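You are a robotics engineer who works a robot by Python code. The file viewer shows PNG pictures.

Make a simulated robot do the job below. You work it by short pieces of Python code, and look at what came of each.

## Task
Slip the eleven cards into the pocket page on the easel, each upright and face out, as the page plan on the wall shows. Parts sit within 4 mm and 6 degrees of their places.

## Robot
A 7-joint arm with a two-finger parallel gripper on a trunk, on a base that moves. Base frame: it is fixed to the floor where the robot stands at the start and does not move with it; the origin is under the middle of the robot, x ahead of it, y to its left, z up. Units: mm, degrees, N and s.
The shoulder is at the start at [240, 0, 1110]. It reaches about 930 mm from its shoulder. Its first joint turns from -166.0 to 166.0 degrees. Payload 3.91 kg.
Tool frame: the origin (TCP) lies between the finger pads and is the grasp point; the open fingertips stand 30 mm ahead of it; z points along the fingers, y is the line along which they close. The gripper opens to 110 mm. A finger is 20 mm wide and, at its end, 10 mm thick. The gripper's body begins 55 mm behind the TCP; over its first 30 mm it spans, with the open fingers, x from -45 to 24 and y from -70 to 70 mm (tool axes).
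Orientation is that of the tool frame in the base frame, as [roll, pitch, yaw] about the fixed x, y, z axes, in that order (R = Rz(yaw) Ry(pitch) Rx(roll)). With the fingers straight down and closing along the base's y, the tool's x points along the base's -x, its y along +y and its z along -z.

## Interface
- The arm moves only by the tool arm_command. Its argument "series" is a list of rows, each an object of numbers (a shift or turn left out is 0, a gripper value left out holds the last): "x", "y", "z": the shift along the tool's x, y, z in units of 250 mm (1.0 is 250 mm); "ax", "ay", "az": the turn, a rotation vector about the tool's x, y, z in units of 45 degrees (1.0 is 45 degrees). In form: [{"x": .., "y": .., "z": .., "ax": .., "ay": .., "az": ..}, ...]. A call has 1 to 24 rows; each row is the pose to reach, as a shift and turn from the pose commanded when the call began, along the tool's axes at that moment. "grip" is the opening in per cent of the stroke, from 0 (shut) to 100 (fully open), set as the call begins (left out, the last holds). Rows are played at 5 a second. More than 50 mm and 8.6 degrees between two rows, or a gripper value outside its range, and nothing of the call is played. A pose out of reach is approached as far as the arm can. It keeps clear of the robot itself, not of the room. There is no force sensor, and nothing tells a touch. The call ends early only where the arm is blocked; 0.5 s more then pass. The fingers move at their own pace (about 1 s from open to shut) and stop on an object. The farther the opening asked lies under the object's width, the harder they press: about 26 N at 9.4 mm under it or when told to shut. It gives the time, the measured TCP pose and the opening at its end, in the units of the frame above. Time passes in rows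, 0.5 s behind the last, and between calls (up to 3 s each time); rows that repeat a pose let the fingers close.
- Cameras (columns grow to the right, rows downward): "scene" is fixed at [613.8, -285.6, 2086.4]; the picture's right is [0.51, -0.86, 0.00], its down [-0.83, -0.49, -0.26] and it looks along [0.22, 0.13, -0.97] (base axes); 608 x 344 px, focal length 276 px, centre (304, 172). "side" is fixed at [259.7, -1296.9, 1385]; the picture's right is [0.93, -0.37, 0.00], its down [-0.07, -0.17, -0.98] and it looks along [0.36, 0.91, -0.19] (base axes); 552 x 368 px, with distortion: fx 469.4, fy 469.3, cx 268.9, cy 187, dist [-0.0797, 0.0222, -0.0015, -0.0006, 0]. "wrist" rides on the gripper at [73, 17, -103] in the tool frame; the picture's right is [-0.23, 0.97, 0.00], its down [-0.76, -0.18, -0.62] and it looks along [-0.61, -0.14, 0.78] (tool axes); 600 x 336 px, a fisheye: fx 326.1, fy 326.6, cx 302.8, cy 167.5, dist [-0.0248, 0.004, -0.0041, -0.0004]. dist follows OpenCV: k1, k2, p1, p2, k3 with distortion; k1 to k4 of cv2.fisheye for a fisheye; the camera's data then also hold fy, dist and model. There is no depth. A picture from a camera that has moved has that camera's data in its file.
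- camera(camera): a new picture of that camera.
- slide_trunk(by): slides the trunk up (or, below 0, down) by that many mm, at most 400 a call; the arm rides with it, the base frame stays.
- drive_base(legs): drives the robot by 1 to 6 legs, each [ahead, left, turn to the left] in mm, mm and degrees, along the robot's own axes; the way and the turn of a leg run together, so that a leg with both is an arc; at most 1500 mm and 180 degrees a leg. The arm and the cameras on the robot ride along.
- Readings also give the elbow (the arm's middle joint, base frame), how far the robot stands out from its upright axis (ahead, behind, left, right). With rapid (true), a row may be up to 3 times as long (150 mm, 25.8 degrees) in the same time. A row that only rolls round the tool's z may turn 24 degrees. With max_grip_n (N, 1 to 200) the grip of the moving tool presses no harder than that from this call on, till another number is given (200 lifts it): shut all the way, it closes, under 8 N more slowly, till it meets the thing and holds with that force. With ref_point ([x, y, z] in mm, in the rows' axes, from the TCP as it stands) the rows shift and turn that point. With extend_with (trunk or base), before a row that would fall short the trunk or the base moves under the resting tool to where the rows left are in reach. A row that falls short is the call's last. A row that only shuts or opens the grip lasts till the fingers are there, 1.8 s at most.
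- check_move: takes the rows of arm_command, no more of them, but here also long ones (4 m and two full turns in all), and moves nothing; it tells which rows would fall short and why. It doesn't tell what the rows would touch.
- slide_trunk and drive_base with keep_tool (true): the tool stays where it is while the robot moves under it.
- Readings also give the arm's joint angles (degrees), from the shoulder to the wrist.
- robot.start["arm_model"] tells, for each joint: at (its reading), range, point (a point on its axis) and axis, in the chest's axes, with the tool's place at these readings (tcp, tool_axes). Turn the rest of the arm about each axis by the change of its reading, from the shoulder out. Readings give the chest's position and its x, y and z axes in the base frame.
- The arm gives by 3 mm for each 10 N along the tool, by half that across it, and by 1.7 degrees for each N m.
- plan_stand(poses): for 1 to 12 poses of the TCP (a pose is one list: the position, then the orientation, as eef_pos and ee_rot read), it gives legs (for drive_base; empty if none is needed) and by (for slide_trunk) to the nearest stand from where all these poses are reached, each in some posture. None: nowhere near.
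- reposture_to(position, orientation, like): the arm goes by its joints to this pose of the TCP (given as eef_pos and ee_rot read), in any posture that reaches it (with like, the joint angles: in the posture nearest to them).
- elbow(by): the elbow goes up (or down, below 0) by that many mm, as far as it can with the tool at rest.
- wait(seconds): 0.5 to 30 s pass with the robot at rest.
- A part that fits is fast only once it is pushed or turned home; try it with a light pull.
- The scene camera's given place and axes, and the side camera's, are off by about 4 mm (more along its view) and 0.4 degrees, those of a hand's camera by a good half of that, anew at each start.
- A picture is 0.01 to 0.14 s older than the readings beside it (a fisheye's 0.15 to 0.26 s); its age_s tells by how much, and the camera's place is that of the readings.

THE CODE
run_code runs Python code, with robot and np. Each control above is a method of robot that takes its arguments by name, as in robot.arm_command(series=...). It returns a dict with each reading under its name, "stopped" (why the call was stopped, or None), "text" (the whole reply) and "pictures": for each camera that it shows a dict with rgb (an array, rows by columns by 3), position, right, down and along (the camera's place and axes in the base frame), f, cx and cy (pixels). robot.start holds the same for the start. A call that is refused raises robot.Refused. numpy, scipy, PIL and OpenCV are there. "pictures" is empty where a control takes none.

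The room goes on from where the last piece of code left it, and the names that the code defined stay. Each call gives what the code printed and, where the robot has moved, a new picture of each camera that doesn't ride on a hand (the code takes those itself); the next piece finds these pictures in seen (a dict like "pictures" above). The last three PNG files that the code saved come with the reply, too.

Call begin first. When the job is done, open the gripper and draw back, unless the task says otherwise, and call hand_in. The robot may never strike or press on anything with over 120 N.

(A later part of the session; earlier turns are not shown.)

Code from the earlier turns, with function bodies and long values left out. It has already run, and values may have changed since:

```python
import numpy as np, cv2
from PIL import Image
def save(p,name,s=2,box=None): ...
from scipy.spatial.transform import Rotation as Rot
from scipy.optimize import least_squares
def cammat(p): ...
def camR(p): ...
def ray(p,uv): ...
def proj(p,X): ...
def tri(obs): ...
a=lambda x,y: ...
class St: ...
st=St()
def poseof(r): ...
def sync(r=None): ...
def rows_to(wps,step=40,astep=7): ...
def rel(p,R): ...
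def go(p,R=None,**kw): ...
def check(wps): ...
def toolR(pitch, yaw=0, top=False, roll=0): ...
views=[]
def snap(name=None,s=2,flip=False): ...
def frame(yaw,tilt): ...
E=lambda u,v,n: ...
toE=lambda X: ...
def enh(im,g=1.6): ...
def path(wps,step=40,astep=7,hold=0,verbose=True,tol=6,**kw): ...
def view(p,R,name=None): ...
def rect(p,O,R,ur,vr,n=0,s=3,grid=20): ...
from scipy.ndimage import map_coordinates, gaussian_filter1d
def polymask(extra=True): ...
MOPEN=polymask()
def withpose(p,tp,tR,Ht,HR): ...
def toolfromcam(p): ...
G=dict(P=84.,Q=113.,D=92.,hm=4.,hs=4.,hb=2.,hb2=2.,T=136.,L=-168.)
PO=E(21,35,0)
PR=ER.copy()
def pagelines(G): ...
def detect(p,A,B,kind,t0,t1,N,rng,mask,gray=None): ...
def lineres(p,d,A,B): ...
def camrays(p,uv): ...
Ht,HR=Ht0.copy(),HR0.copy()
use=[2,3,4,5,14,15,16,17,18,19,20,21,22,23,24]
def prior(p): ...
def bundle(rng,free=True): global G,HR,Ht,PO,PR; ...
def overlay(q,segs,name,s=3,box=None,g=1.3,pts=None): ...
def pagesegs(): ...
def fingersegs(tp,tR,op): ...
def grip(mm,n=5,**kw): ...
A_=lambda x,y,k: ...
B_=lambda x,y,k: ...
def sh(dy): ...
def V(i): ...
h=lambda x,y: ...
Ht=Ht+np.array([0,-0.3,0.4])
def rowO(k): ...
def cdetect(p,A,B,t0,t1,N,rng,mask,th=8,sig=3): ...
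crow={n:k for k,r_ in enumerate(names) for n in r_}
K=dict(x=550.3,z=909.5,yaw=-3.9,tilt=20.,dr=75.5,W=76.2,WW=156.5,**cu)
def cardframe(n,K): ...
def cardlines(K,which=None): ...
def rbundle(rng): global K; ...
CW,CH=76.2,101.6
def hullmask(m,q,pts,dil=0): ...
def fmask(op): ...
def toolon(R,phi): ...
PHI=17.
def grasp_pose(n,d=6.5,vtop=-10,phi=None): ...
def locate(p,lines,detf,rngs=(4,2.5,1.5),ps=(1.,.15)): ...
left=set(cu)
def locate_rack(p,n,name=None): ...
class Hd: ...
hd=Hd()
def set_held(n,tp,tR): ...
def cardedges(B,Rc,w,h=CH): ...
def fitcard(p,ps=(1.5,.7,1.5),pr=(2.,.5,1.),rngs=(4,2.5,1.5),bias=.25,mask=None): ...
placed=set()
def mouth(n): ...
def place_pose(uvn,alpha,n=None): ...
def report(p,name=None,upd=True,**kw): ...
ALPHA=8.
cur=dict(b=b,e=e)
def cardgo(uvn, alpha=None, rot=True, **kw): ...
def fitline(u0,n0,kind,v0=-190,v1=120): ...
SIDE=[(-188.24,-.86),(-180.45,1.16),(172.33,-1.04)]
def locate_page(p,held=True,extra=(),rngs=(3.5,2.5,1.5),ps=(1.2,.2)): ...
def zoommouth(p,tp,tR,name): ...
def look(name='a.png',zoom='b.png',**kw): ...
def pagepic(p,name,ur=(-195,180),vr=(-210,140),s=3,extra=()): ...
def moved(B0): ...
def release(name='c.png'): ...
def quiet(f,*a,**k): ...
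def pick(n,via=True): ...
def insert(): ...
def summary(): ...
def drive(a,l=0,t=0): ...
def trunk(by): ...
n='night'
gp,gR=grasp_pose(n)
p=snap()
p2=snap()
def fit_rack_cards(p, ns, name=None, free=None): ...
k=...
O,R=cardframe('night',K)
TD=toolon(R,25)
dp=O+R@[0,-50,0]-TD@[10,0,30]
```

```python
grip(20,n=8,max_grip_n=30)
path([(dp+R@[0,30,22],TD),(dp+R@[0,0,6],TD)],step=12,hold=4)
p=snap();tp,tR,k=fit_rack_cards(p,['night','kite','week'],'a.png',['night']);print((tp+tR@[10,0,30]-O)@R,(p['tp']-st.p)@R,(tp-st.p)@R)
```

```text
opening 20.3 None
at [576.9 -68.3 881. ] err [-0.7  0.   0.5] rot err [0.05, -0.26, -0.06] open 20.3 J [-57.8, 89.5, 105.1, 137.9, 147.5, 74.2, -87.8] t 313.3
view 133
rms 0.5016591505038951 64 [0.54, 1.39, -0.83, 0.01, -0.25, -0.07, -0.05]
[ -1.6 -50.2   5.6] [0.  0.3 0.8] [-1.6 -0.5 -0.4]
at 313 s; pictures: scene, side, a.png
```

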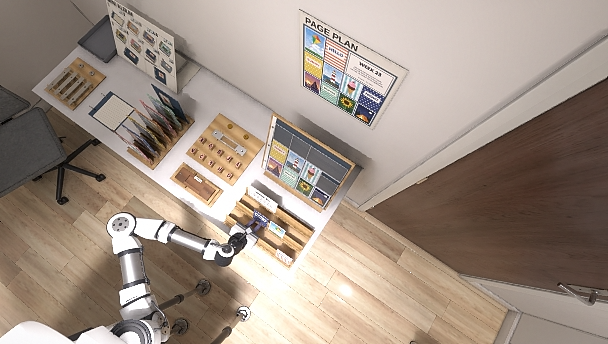

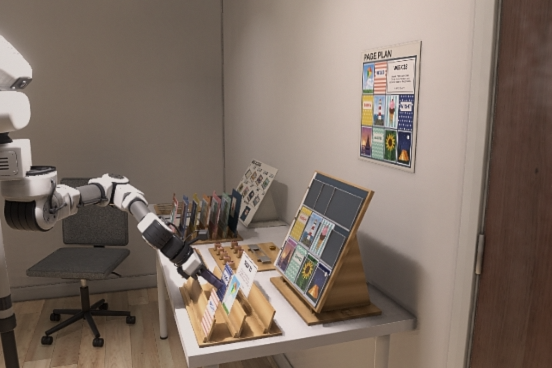

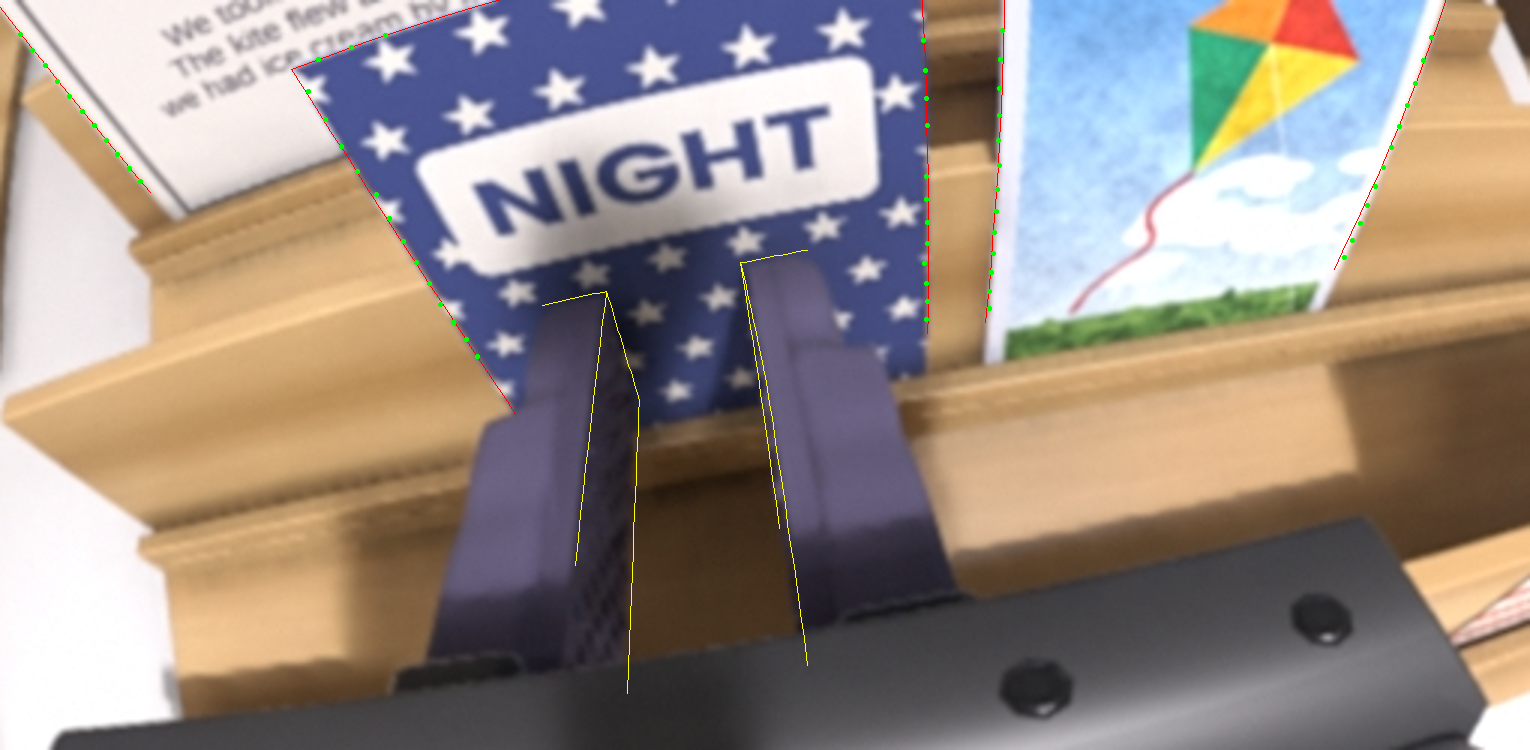

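```python
go(st.p+R@[0,0,-6.7],step=1.5,hold=2);pa=snap()
go(st.p+R@[-10,0,0],step=1.5,hold=2);pb=snap()
go(st.p+R@[0,0,8],step=3)
go(st.p+R@[0,45,15],toolon(R,PHI),step=15,hold=4,grip=79.6/1.1);p=snap()
save(np.vstack([pa['rgb'][:200,80:590],pb['rgb'][:200,80:590]]),'a.png',2)
K['night']-=9
tp,tR,k=fit_rack_cards(p,['night','kite','week'],'b.png',['night','kite'])
```

```text
at [581.7 -67.8 878.8] err [-2.2  1.   0.6] rot err [0.06, -0.16, -0.06] open 20.3 J [-57.4, 89.3, 105.0, 136.9, 147.4, 73.7, -87.4] t 314.8
view 134
at [583.5 -58.8 878.8] err [-1.  -0.   0.6] rot err [-0.02, -0.26, -0.23] open 20.1 J [-59.1, 89.5, 105.2, 137.1, 147.4, 72.2, -86.4] t 316.7
view 135
at [578.3 -58.2 880.7] err [ 1.3  0.1 -0.2] rot err [0.05, -0.26, -0.06] open 20.2 J [-59.6, 89.5, 105.2, 138.1, 147.5, 73.0, -86.7] t 317.6
at [578.2 -58.1 928.2] err [-0.3  0.3 -0.1] rot err [-0.19, -0.15, -0.07] open 80.1 J [-61.4, 90.4, 102.1, 142.0, 153.0, 75.0, -88.6] t 319.3
view 136
rms 0.5472192073925836 106 [0.0, 0.83, 0.09, 0.46, -0.36, -0.38, 0.13, 0.12]
at 319 s; pictures: scene, side, a.png, b.png
```

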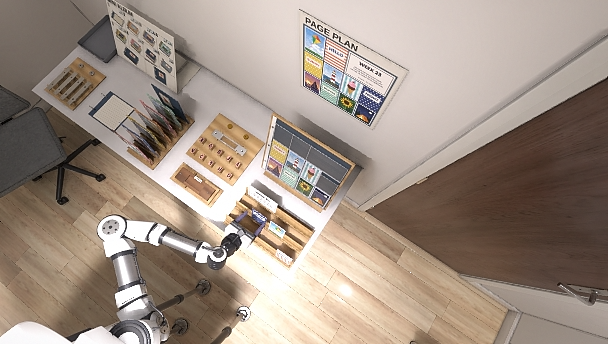

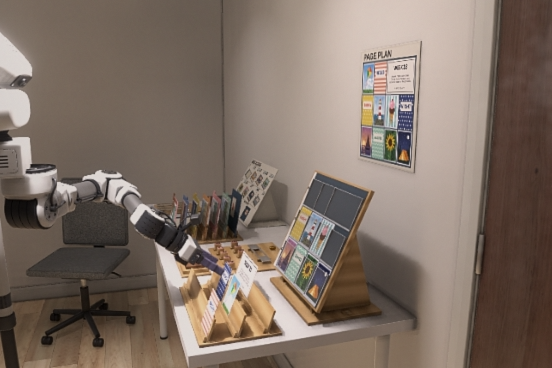

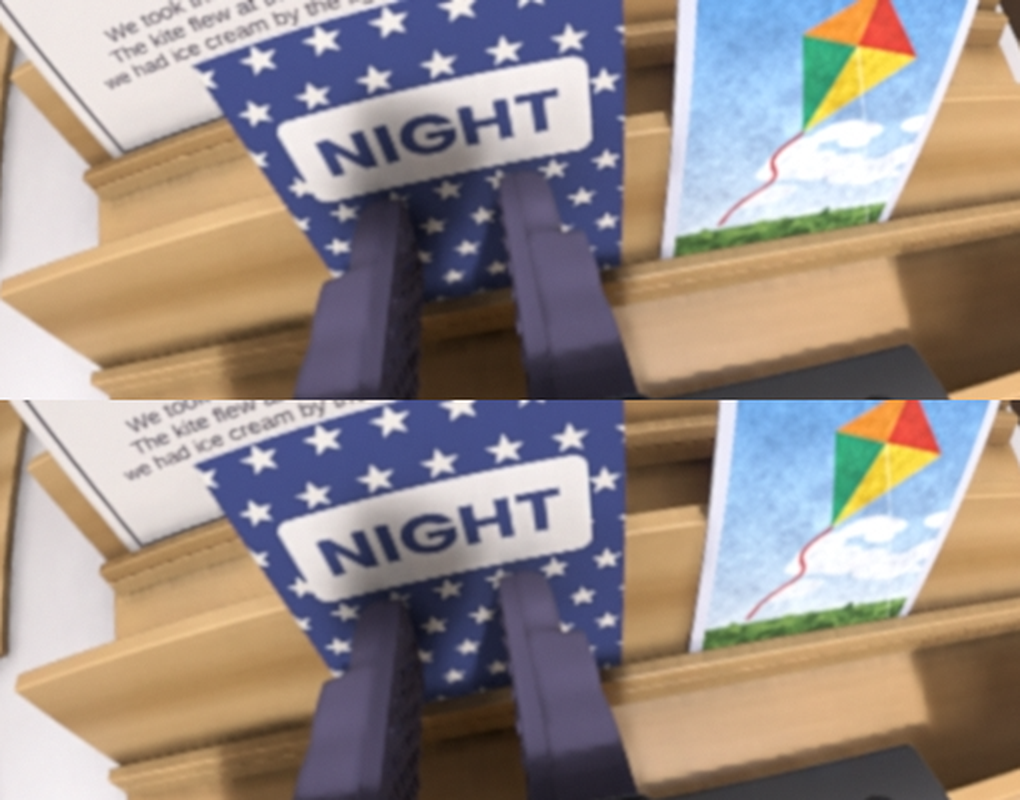

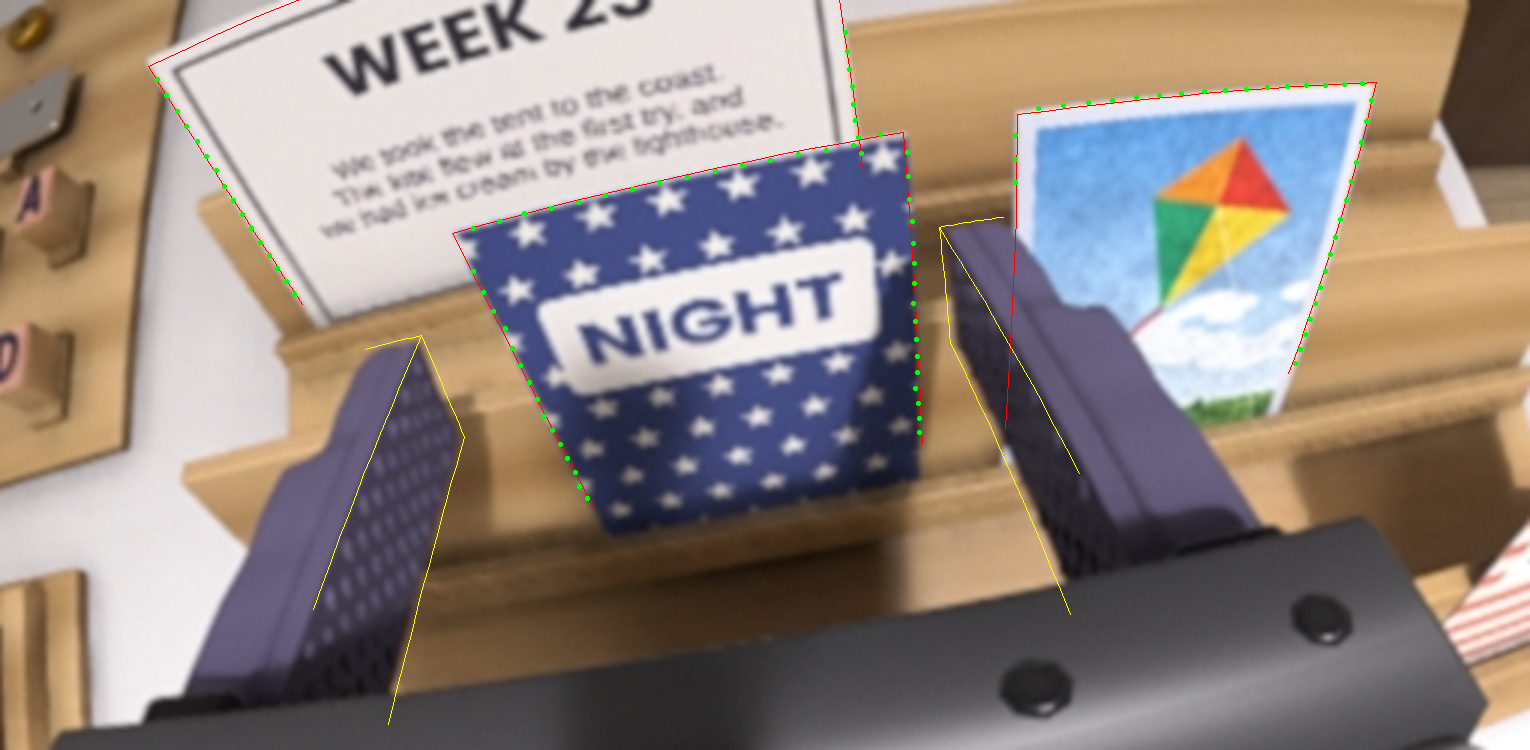

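```python
K.update(night=k['night'],kite=k['kite'])
def pick(n,via=True,op=83.):
    gp,gR=grasp_pose(n);O,R=cardframe(n,K)
    wp=[(gp+R@[0,110,15],gR),(gp+R@[0,50,14],gR)] if via else [(gp+R@[0,10,16],gR)]
    path(wp,grip=op/1.1,step=35,verbose=False,hold=0 if via else 3)
    go(gp+R@[0,0,13],gR,step=15,hold=4,verbose=False)
    offs=[];lr=lambda p,name=None:fit_rack_cards(p,sorted(k for k in left if crow[k]>=crow[n]),name,[n])
    for it in range(3):
        p=snap();tp,tR,k=lr(p);K[n]=k[n];gp,gR=grasp_pose(n);e=(tp-gp)@R;print('  true-goal',e);offs.append(tp-st.p)
        if abs(e[0])<1 and it>0: break
        go(gp+R@[0,0,11]-np.mean(offs,0),gR,hold=4,verbose=False)
    assert abs(e[0])<1.5 and op-1<p['open']<op+1
    go(gp-np.mean(offs,0),gR,step=4,hold=3,verbose=False)
    p=snap();tp,tR,k=lr(p);K[n]=k[n];gp,gR=grasp_pose(n);e=(tp-gp)@R;print('  in: true-goal',e,'read-cmd',(p['tp']-st.p)@R)
    assert abs(e[0])<2.5 and abs(e[2])<1.8
    r=grip(0,n=10,max_grip_n=4); assert 74.5<r['opening']<76.8
    set_held(n,tp,tR); hd.B[1]=0; left.discard(n)
    hd.R=Rot.from_euler('y',-np.degrees(0),degrees=True).as_matrix()@toolon(np.eye(3),PHI).T
    go(st.p+R@[0,25,1],step=6,hold=2,verbose=False)
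    p2=snap();B,Rc,uv=fitcard(p2)
    save(np.hstack([p['rgb'][30:250,120:520],p2['rgb'][30:250,120:520]]),'c.png',1.7)
    assert np.linalg.norm(B-hd.B)<3.5, B-hd.B
    hd.B,hd.R=B,Rc;print('  held',B,np.round(Rot.from_matrix(toolon(np.eye(3),PHI)@Rc).as_rotvec(degrees=True),2).tolist())
    go(st.p+R@[0,95,3],step=25,verbose=False)
quiet(pick,'night',False)
P1,T1=place_pose([0,8,14],ALPHA)
path([(P1+PR@[0,25,45],T1)],step=25,verbose=False)
go(P1,T1,step=12,hold=4,verbose=False);look(None,None)
cardgo([0,6,6],ALPHA,step=4,hold=4,verbose=False);look();Image.new('RGB',(10,10)).save('d.png');summary();print(hd.B)
```

```text
rms 0.5258576567114642 103 [0.27, 1.21, -0.4, 0.5, -0.43, -0.33, 0.09]
  true-goal [-1.5 -1.2 12.7]
rms 0.27914007930418255 94 [-0.26, 0.9, -0.54, 0.16, -0.22, -0.08, 0.37]
  true-goal [-0.5 -0.7 11.1]
rms 0.23546399558009473 91 [-0.68, 0.07, -0.48, 0.16, -0.2, -0.18, -0.3]
  in: true-goal [ 1.   0.3 -0.5] read-cmd [-1.8 -1.  -1.6]
opening 75.8 None
  held [-81.6  -0.4  50.9] [0.17, 0.2, -0.21]
view 141
  card n=[0, 14, 16, 13] rms=0.21 dx [-0.22, 0.09, -0.01, -0.08, -0.02, 0.19]
  locate n=134 rms=0.14 shift [ 1.   0.1 -0.7] [0.09, 0.13, 0.18]
  card bottom uvn [-0.11, 8.13, 12.74] rot [7.98, -0.02, 0.21] tip n [18.5, 18.9, 21.7, 22.0] v 101.9 true-cmd [-0.5  0.3 -1.3]
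view 142
  card n=[0, 16, 16, 14] rms=0.29 dx [-0.06, 0.12, -0.39, -0.93, -0.21, 0.23]
  locate n=125 rms=0.11 shift [ 0.2  0.3 -0.3] [0.11, 0.11, 0.17]
  card bottom uvn [0.59, 5.74, 8.43] rot [7.05, -0.24, 0.41] tip n [12.5, 12.8, 15.7, 16.0] v 99.7 true-cmd [-0.7  0.2 -0.6]
[-82.3   0.4  49.1]
at 336 s; pictures: scene, side, s.png
```

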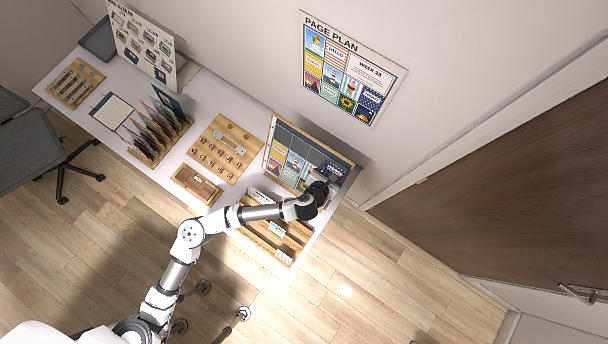

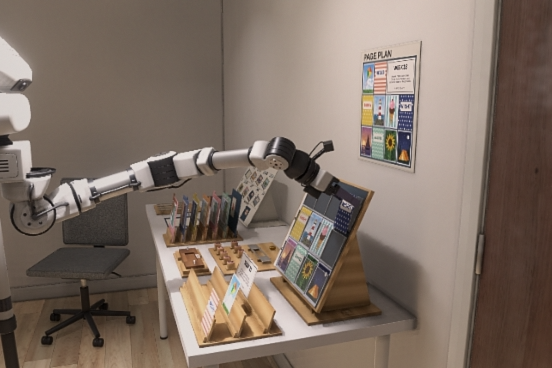

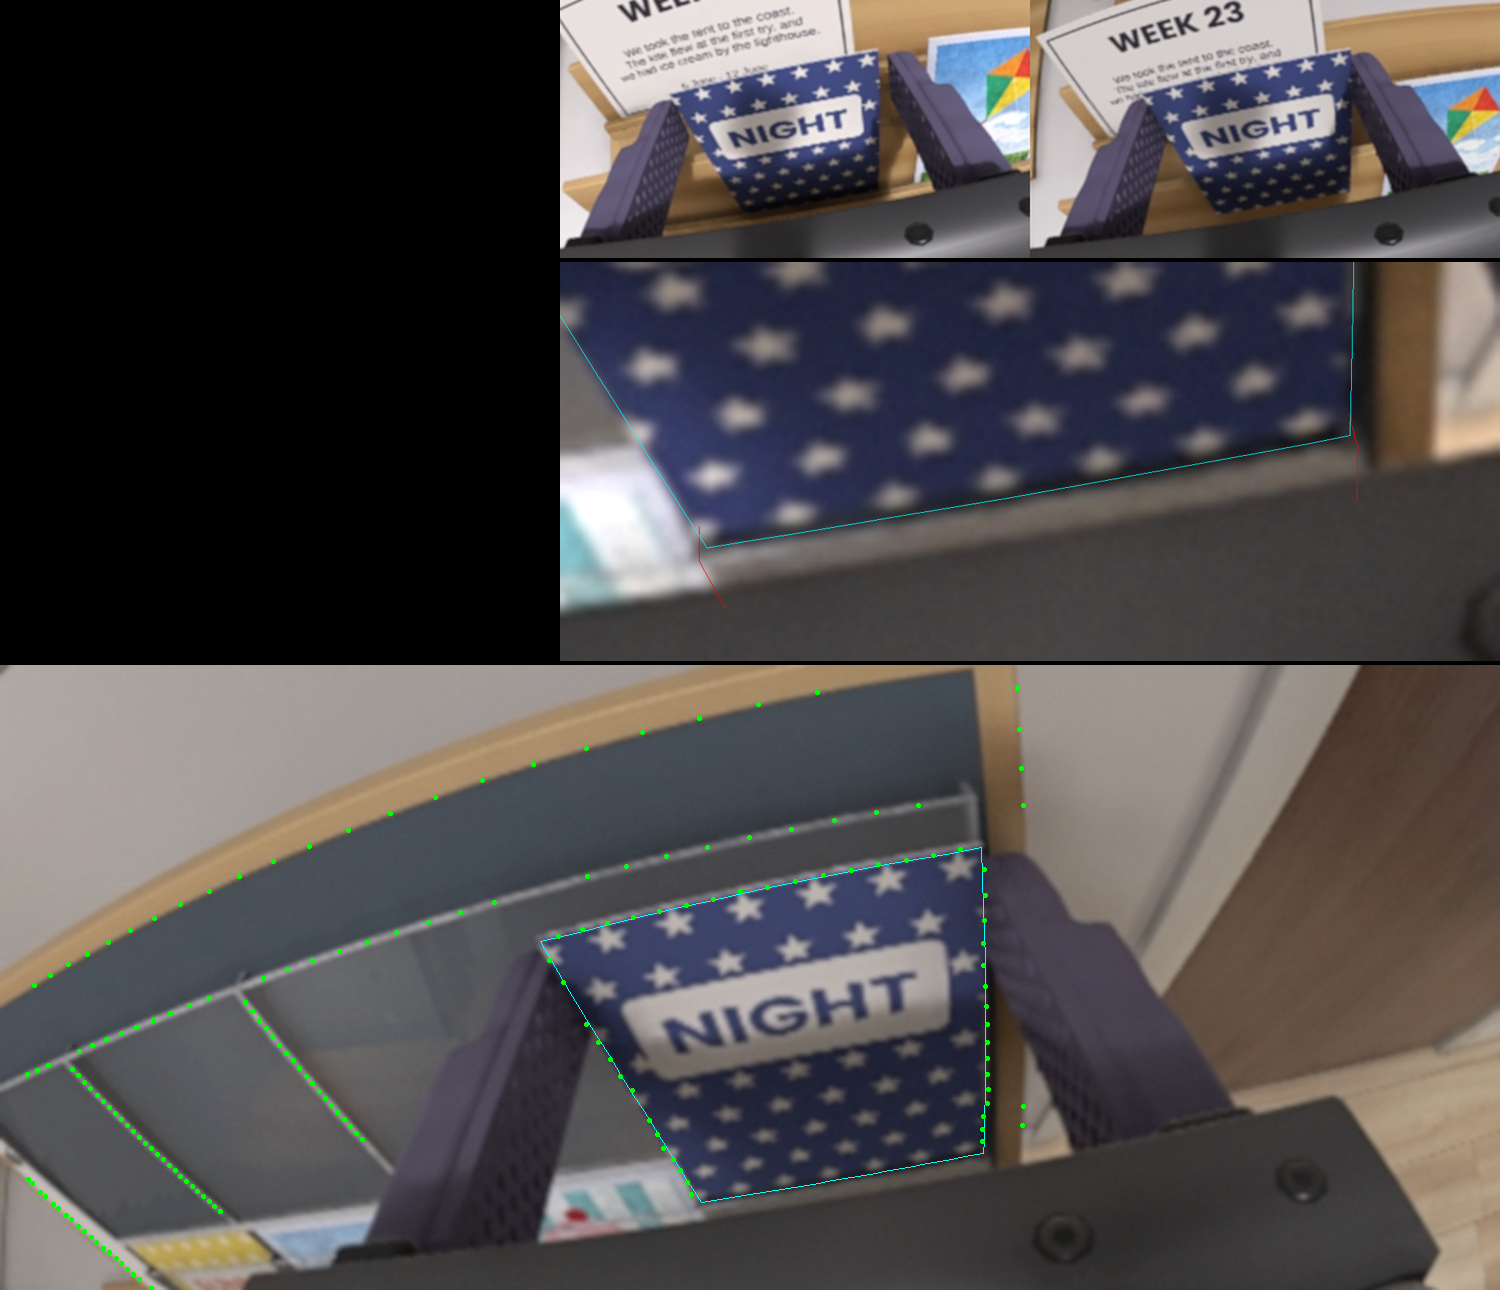

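```python
pref=views[140]
hd.B=np.array([-81.6,-0.2,50.9]);hd.R=toolon(np.eye(3),PHI).T
B,Rc,uv=fitcard(pref,ps=(1.5,.3,1.5),pr=(1,.3,.3),bias=0.);hd.B,hd.R=B,Rc;print(B,Rot.from_matrix(toolon(np.eye(3),PHI)@Rc).as_rotvec(degrees=True))
q=withpose(pref,np.zeros(3),np.eye(3),Ht,HR)
overlay(q,[(a,b_,'cyan') for a,b_ in cardedges(B,Rc,hd.w)],'c.png',6,(195,55,420,230),g=1.5,pts=uv)
def slip(p):
    g=lambda im:(lambda x:np.clip(128+160*(x-cv2.GaussianBlur(x,(0,0),6)),0,255).astype(np.uint8))(np.log(im.astype(np.float32).mean(2)+8))
    q=withpose(p,np.zeros(3),np.eye(3),Ht,HR);m=np.ones((336,600),np.uint8)
    hullmask(m,q,[hd.B+hd.R@[u,v,0] for u in (-30,30) for v in (28,94)])
    a,b=g(pref['rgb']),g(p['rgb']);pt=cv2.goodFeaturesToTrack(a,60,.05,6,mask=1-m)
    nw,ok,_=cv2.calcOpticalFlowPyrLK(a,b,pt,None,winSize=(13,13),maxLevel=2);d=(nw-pt)[ok[:,0]>0].reshape(-1,2)
    print('  slip px',np.round(np.median(d,0),2).tolist(),len(d));return np.median(d,0)
def look2(name='a.png',zoom='b.png',p=None):
    p=p or snap();tp,tR,uv=locate_page(p);B,Rc=hd.B,hd.R
    b=(tp+tR@B-PO)@PR-mouth(hd.n);e=Rot.from_matrix(PR.T@tR@Rc).as_rotvec(degrees=True);cur['b'],cur['e']=b,e
    print('  card bottom uvn',np.round(b,2).tolist(),'rot',np.round(e,2).tolist(),'tip n',round(float(((tp+tR@[10,0,30]-PO)@PR)[2]),1))
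    if name: overlay(withpose(p,tp,tR,Ht,HR),[(a,b_,'cyan') for a,b_ in cardedges(tp+tR@B,tR@Rc,hd.w)],name,2.5,(0,0,600,250),g=1.2,pts=uv)
    if zoom: zoommouth(p,tp,tR,zoom)
    return slip(p)
look2(p=views[142])
```

```text
card n=[1, 15, 16, 16] rms=0.17 dx [0.58, 0.12, -1.14, 0.31, 0.17, -0.17]
[-80.9  -0.3  50.2] [ 0.3  0.2 -0.2]
  locate n=125 rms=0.11 shift [ 0.2  0.3 -0.3] [0.11, 0.11, 0.17]
  card bottom uvn [-0.11, 6.93, 7.12] rot [8.19, -0.01, 0.04] tip n 12.6
  slip px [-0.009999999776482582, -0.05999999865889549] 60
at 336 s; pictures: c.png, a.png, b.png
```

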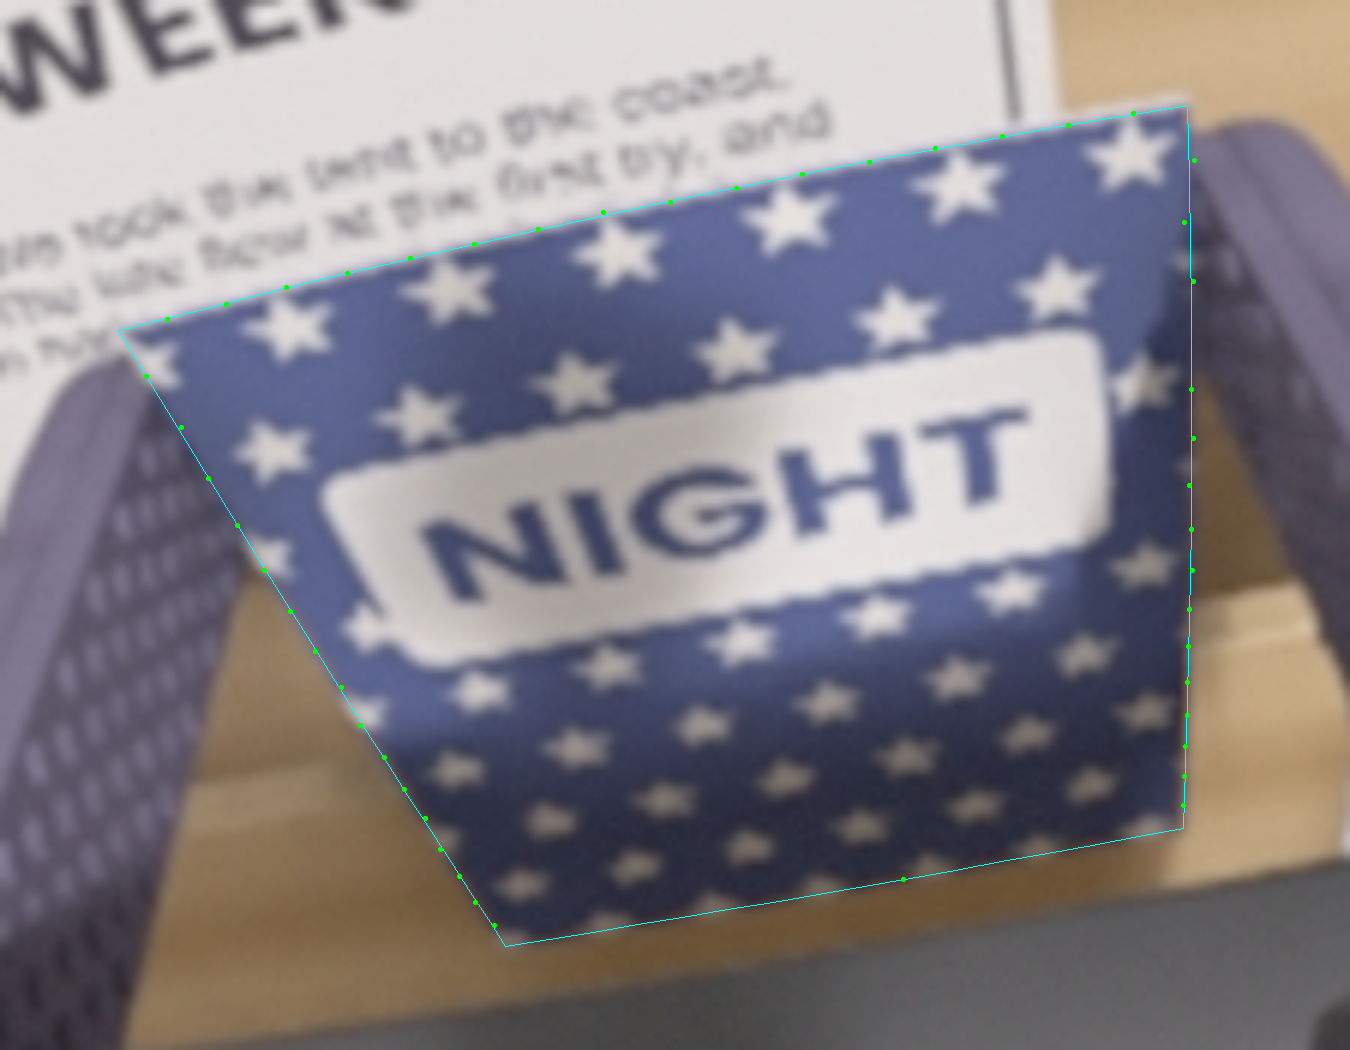

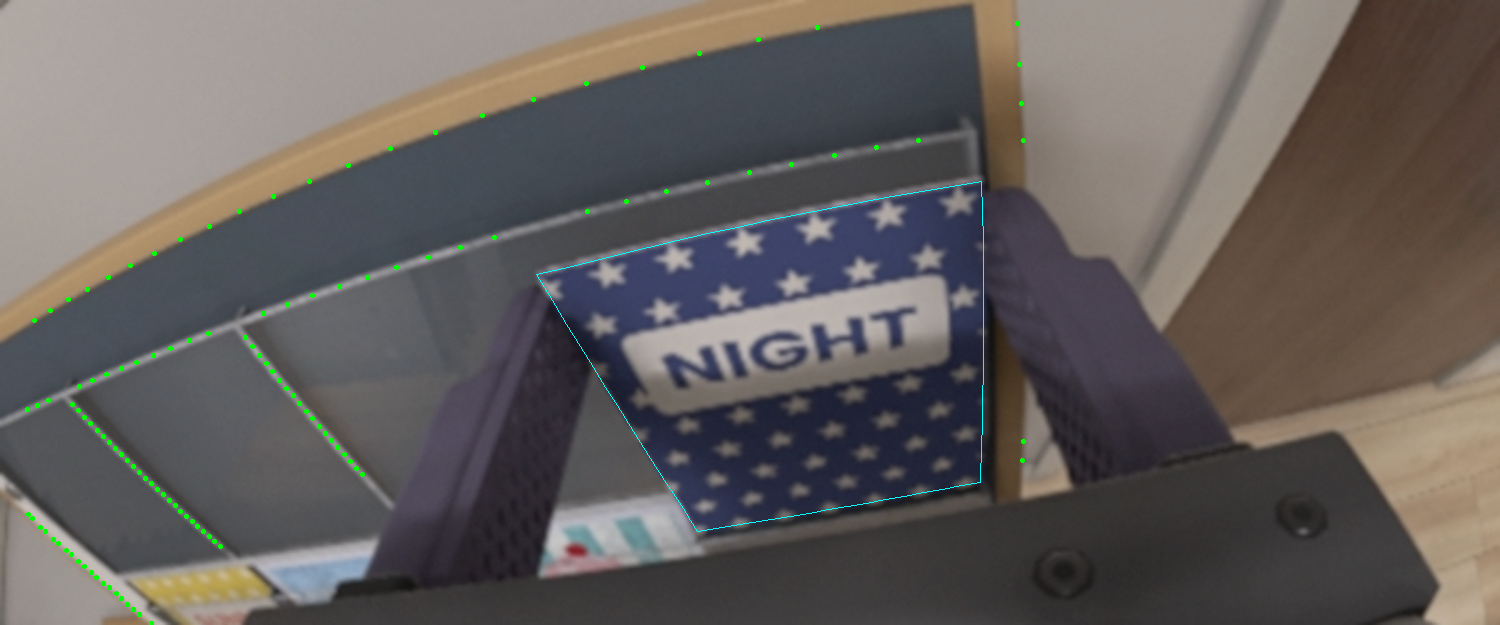

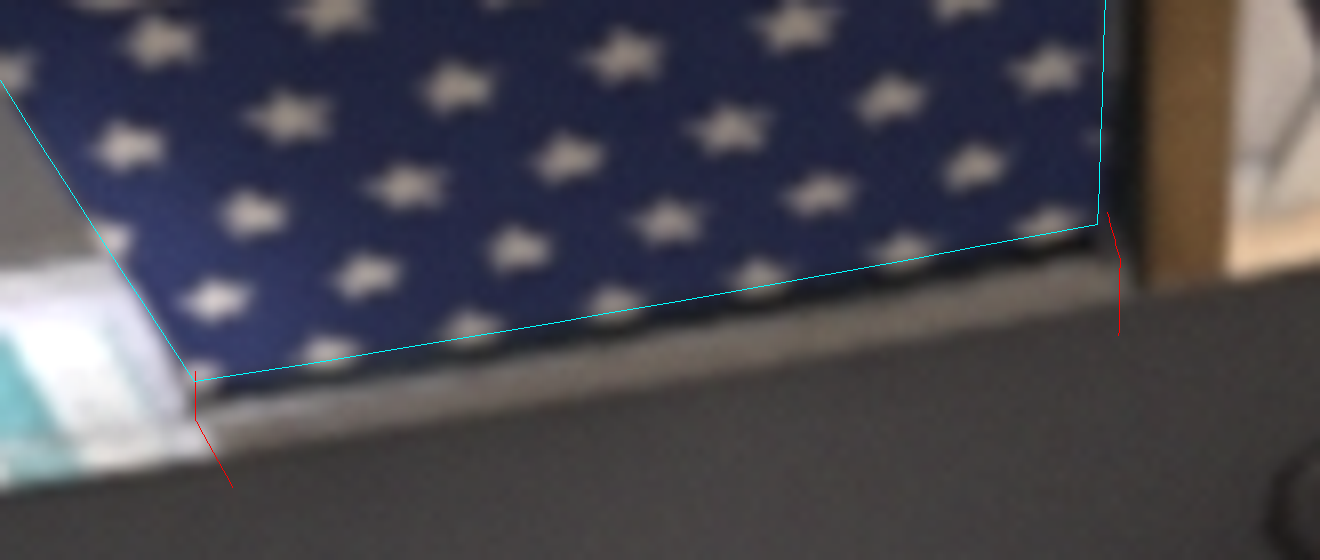

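```python
def finish2():
    for it in range(6):
        cardgo([cur['b'][0]*.35,4,2.8],ALPHA if it==0 else None,rot=False,step=2,hold=4,verbose=False);look2();b=cur['b']
        if abs(b[0])<.4 and 1.<b[2]<3.5: break
    else: raise RuntimeError('not aligned')
    cardgo([b[0]*.4,-4,2.2],rot=False,step=1.5,hold=3,verbose=False);d=look2()
    assert np.linalg.norm(d)<1.2 and cur['b'][1]<-2 and cur['b'][2]<4.3 and abs(cur['b'][0])<1.2
    cardgo([cur['b'][0]*.3,-20,2.2],7.9,rot=False,step=2.5,hold=3,verbose=False);d=look2()
    assert np.linalg.norm(d)<1.5 and cur['b'][1]<-17
quiet(finish2)
```

```text
card bottom uvn [-0.29, 5.12, 3.45] rot [7.96, 0.15, -0.33] tip n 8.6
  slip px [-0.009999999776482582, -0.05000000074505806] 60
  card bottom uvn [-0.23, -5.39, 1.6] rot [7.98, 0.17, -0.34] tip n 6.8
  slip px [-0.009999999776482582, -0.05000000074505806] 60
  card bottom uvn [0.01, -19.68, 1.68] rot [8.0, 0.15, -0.32] tip n 6.9
  slip px [-0.009999999776482582, -0.05999999865889549] 60
at 342 s; pictures: scene, side, a.png, b.png
```

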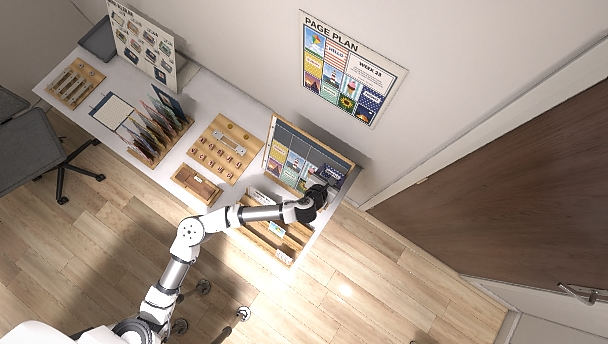

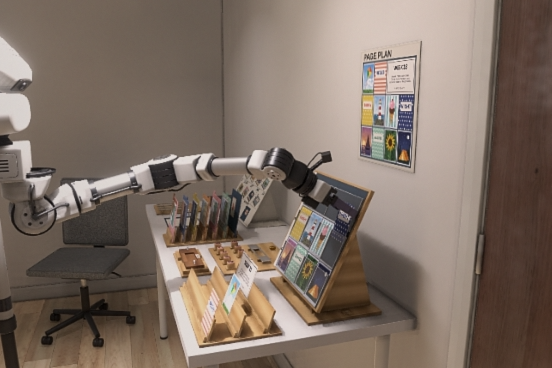

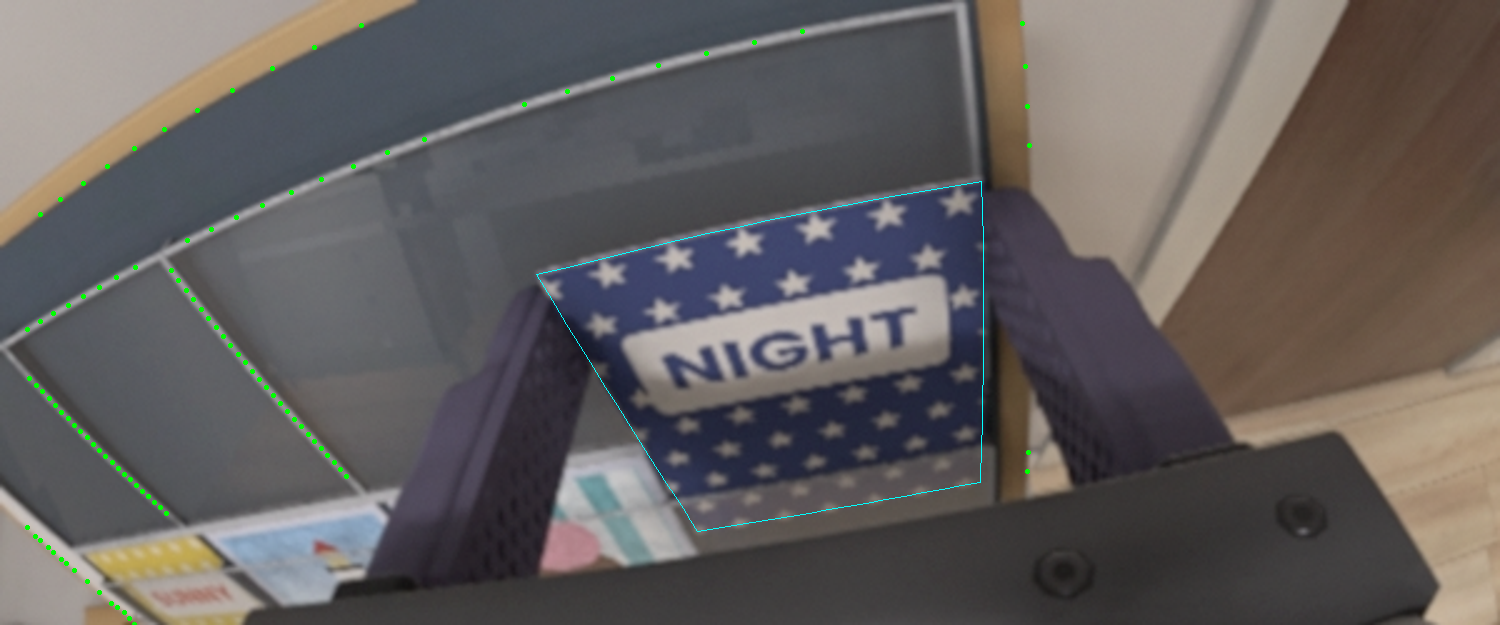

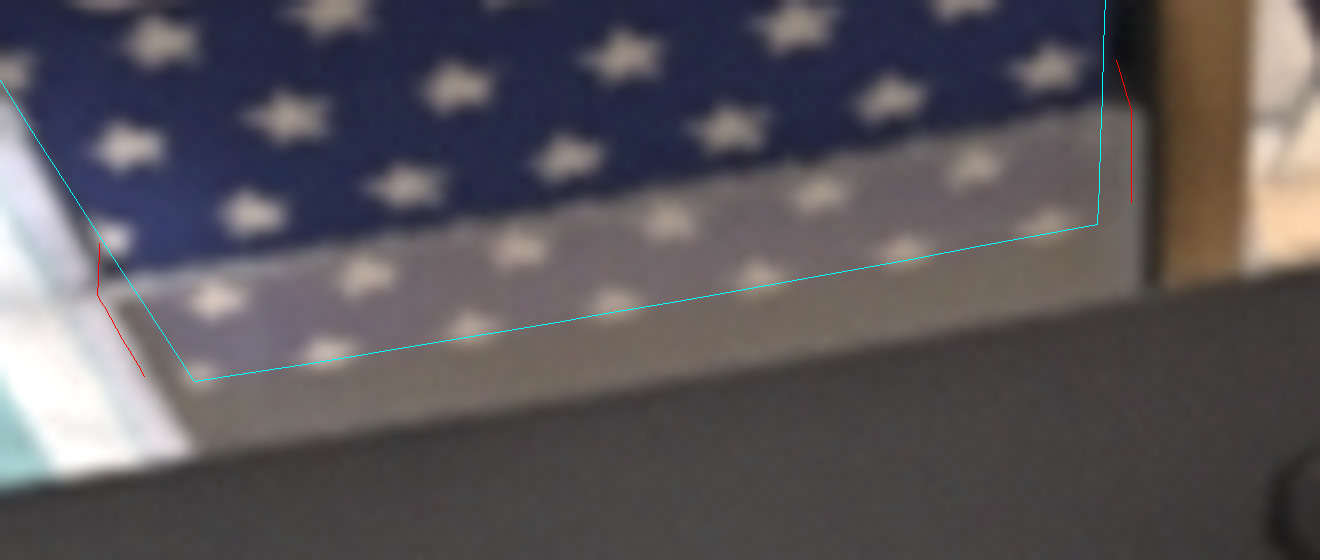

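```python
quiet(release,'d.png')
def fitline2(u0,n0,v0,v1,vs,fixn=True):
    x=np.array([u0],float)
    for rng in (2.5,1.5):
        ob=[]
        for q in vs:
            A,B=PO+PR@[x[0],v0,n0],PO+PR@[x[0],v1,n0];o=cdetect(q,A,B,0,1,8,rng,MOPEN,th=6)
            if len(o)>1: ob.append((q,np.atleast_2d(ray(q,o))))
        f=lambda x:np.concatenate([lineres(q,d,PO+PR@[x[0],v0,n0],PO+PR@[x[0],v1,n0]) for q,d in ob])
        s=least_squares(f,x,loss='cauchy',f_scale=.4);x=s.x
    print(x,len(s.fun),np.median(abs(s.fun))*1.48);return float(x[0])
vs=[V(i) for i in use]
UL=fitline2(-163.5,1.1,114,127,vs);UR=fitline2(163.5,1.1,114,127,vs)
def locate_page(p,held=True,extra=(),rngs=(3.5,2.5,1.5),ps=(1.2,.2),m=None):
    m=fmask(p['open']) if m is None else m.copy();q=withpose(p,np.zeros(3),np.eye(3),Ht,HR)
    if held: hullmask(m,q,[e[0] for e in cardedges(hd.B,hd.R,hd.w)],1)
    q=withpose(p,*prior(p),Ht,HR);m0=m.copy()
    for n in list(placed)+list(extra):
        w=(156.4 if n=='week' else CW)/2+1
        for v0 in range(-88,8,20):
          for u0 in np.linspace(-w,w,5)[:-1]:
            P_=np.array([PO+PR@(mouth(n)+[a,b,3]) for a in (u0,u0+w/2) for b in (v0,v0+23)])
            if ((P_-q['position'])@q['along']).min()>10: hullmask(m,q,P_,0)
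    Ls=[]
    for l in pagelines(G):
        vert=abs(l[1][0]-l[2][0])<1
        Ls.append((PO+PR@l[1],PO+PR@l[2],l[0],.05 if vert else l[3],l[4],26 if vert else int(l[5]*1.5)))
    for u,n in SIDE: Ls+=[(PO+PR@[u,-195,n],PO+PR@[u,70,n],'c',0,1,32),(PO+PR@[u,74,n],PO+PR@[u,127,n],'c',0,1,16)]
    for u in (UL,UR): Ls.append((PO+PR@[u,115,1.1],PO+PR@[u,127,1.1],'c',0,1,5))
    gray=p['rgb'].astype(float).mean(2)
    return locate(p,Ls,lambda q,l,rng:cdetect(q,l[0],l[1],l[3],l[4],l[5],rng,m,6) if l[2]=='c' else detect(q,l[0],l[1],l[2],l[3],l[4],l[5],rng,m,gray),rngs=rngs,ps=ps)
quiet(pick,'kite',True,85.);pref=views[-1]
trunk(40)
P1,T1=place_pose([0,8,14],ALPHA)
path([(P1+PR@[0,0,90],T1),(P1+PR@[0,0,30],T1)],step=25,verbose=False)
go(P1,T1,step=12,hold=4);look();slip(views[-1]);summary()
```

```text
opening 83.8 None
[-164.1] 48 0.29709278087563823
[163.4] 27 0.5849542487386385
rms 0.20505498331846508 86 [-0.62, 0.68, -1.59, 0.1, -0.34, -0.16, -0.16]
  true-goal [-1.5 -1.5 12.1]
rms 0.22268315797756708 88 [-0.61, 0.28, -1.0, 0.06, -0.35, -0.16, -0.0]
  true-goal [-0.7 -0.3 11.8]
rms 0.25398691374952753 87 [0.31, -0.16, -1.96, 0.18, -0.5, -0.15, -0.09]
  in: true-goal [ 1.  -0.7 -1.2] read-cmd [-1.1 -1.2 -0.7]
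opening 76.0 None
  held [-80.9  -0.2  48.1] [-1.55, 0.04, -0.09]
None [-40.5, 99.9, 93.0, 128.1, 137.6, 79.4, -92.6] [415.2, 202.5, 1196.4] [633.7, -161.6, 1024.3] [23.3, -0.9, 1137.8]
at [ 936.   -15.9 1236.1] err [ 0.8  0.5 -0.9] rot err [0.1, 0.01, -0.1] open 76.0 J [-28.2, 105.5, 80.6, 54.9, 108.4, 54.4, -29.9] t 365.3
view 151
  card n=[0, 16, 16, 15] rms=0.20 dx [-0.22, -0.02, 0.15, -0.19, -0.17, 0.17]
  locate n=32 rms=0.10 shift [-0.1  0.4  0.4] [0.06, 0.01, -0.0]
  card bottom uvn [-1.09, 7.01, 15.01] rot [7.76, -0.22, -0.03] tip n [20.9, 21.0, 23.5, 23.6] v 99.9 true-cmd [-1.  -0.7  0.8]
  slip px [0.07000000029802322, -0.03999999910593033] 35
at 365 s; pictures: scene, side, s.png
```

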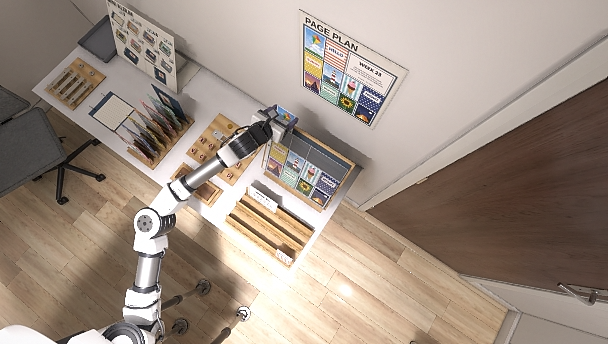

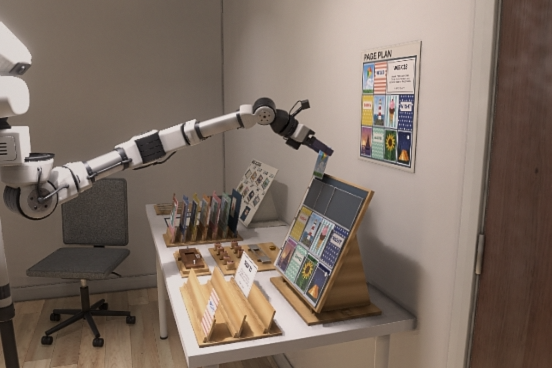

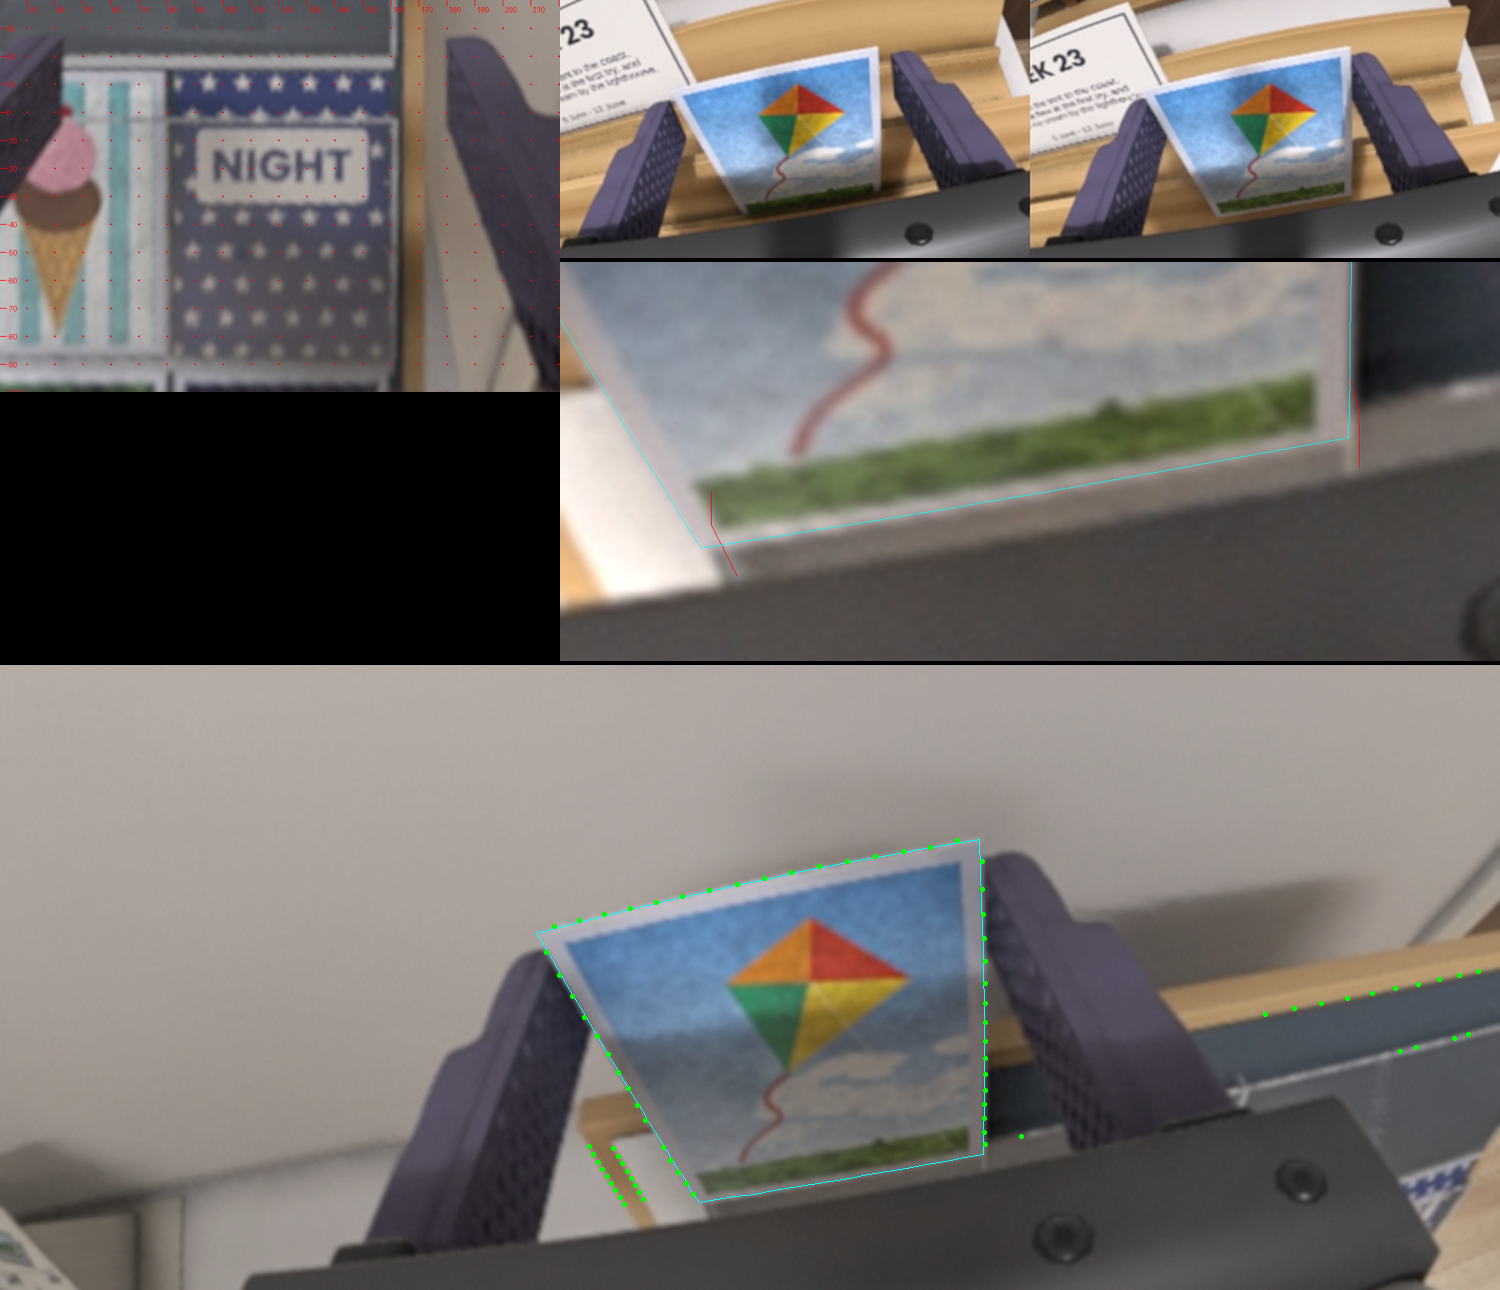

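```python
MT=np.ones((336,600),np.uint8)
cv2.fillPoly(MT,[np.array([(60,336),(75,300),(95,236),(230,229),(255,225),(337,212),(420,198),(472,186),(550,165),(580,230),(600,280),(600,336)],np.int32)],0)
def stub(p,X,D,rng,m,gray,dark=False):
    c=proj(p,X);d=proj(p,X+D)-c;d/=np.linalg.norm(d);nn=np.array([-d[1],d[0]]);s=np.arange(-rng-2.5,rng+2.51,.25)
    pts=c+s[:,None,None]*nn+np.array([-.7,0,.7])[None,:,None]*d
    if pts.min()<0 or pts[...,0].max()>599 or pts[...,1].max()>335 or not m[np.round(pts[...,1]).astype(int),np.round(pts[...,0]).astype(int)].all(): return []
    pr=map_coordinates(gray,[pts[...,1],pts[...,0]],order=1).mean(1);f=-gaussian_filter1d(pr,4,order=2,mode='nearest')*16
    i=np.argmax(f[9:-9])+9
    if f[i]<1.2 or i==9 or i==len(f)-10: return []
    den=f[i-1]-2*f[i]+f[i+1];return [c+(s[i]+.125*(f[i-1]-f[i+1])/den)*nn]
_lp=locate_page
def locate_page(p,held=True,extra=(),rngs=(3,2,1.5),ps=(1.,.15),m=None,mt=None):
    q0=withpose(p,np.zeros(3),np.eye(3),Ht,HR)
    if m is None:
        m=fmask(p['open']);mt=MT.copy()
        for sg in (-1,1):
            for z0,z1,w in ((8,30,10),(-20,12,15.5),(-50,-15,18)):
                hullmask(mt,q0,[[x,sg*(p['open']/2+y),z] for x in (-10,10) for y in (0,w) for z in (z0,z1)],0)
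    else: m=m.copy();mt=mt.copy()
    if held:
        hullmask(m,q0,[e[0] for e in cardedges(hd.B,hd.R,hd.w)],1);hullmask(mt,q0,[e[0] for e in cardedges(hd.B,hd.R,hd.w)],1)
    q=withpose(p,*prior(p),Ht,HR)
    for n in list(placed)+list(extra):
        w=(156.4 if n=='week' else CW)/2+1
        for v0 in range(-88,8,20):
          for u0 in np.linspace(-w,w,5)[:-1]:
            P_=np.array([PO+PR@(mouth(n)+[a,b,3]) for a in (u0,u0+w/2) for b in (v0,v0+23)])
            if ((P_-q['position'])@q['along']).min()>10: hullmask(m,q,P_,0);hullmask(mt,q,P_,0)
    Ls=[]
    for l in pagelines(G):
        vert=abs(l[1][0]-l[2][0])<1
        Ls.append((PO+PR@l[1],PO+PR@l[2],l[0],.05 if vert else l[3],l[4],26 if vert else int(l[5]*1.5)))
    for u,n in SIDE: Ls+=[(PO+PR@[u,-195,n],PO+PR@[u,70,n],'c',0,1,32),(PO+PR@[u,74,n],PO+PR@[u,127,n],'c',0,1,12)]
    for k in (-1,0,2): Ls.append((PO+PR@[k*G['P'],G['Q'],6.3],PO+PR@[k*G['P'],G['Q']-30,5.2],'stub'))
    gray=p['rgb'].astype(float).mean(2)
    def det(q,l,rng):
        if l[2]=='c': return cdetect(q,l[0],l[1],l[3],l[4],l[5],rng,m,6)
        if l[2]=='stub': return sum([stub(q,l[0]+(l[1]-l[0])*t,(l[1]-l[0])*.01,rng,mt,gray) for t in np.arange(3,30,1.2)/30],[])
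        return detect(q,l[0],l[1],l[2],l[3],l[4],l[5],rng,m,gray)
    return locate(p,Ls,det,rngs=rngs,ps=ps)
look2(p=views[-1])
```

```text
locate n=32 rms=0.09 shift [-1.  -0.3  1.9] [0.0, 0.04, 0.1]
  card bottom uvn [-0.25, 8.05, 16.41] rot [7.74, -0.15, 0.06] tip n 22.3
  slip px [0.07000000029802322, -0.03999999910593033] 35
at 365 s; pictures: a.png, b.png
```

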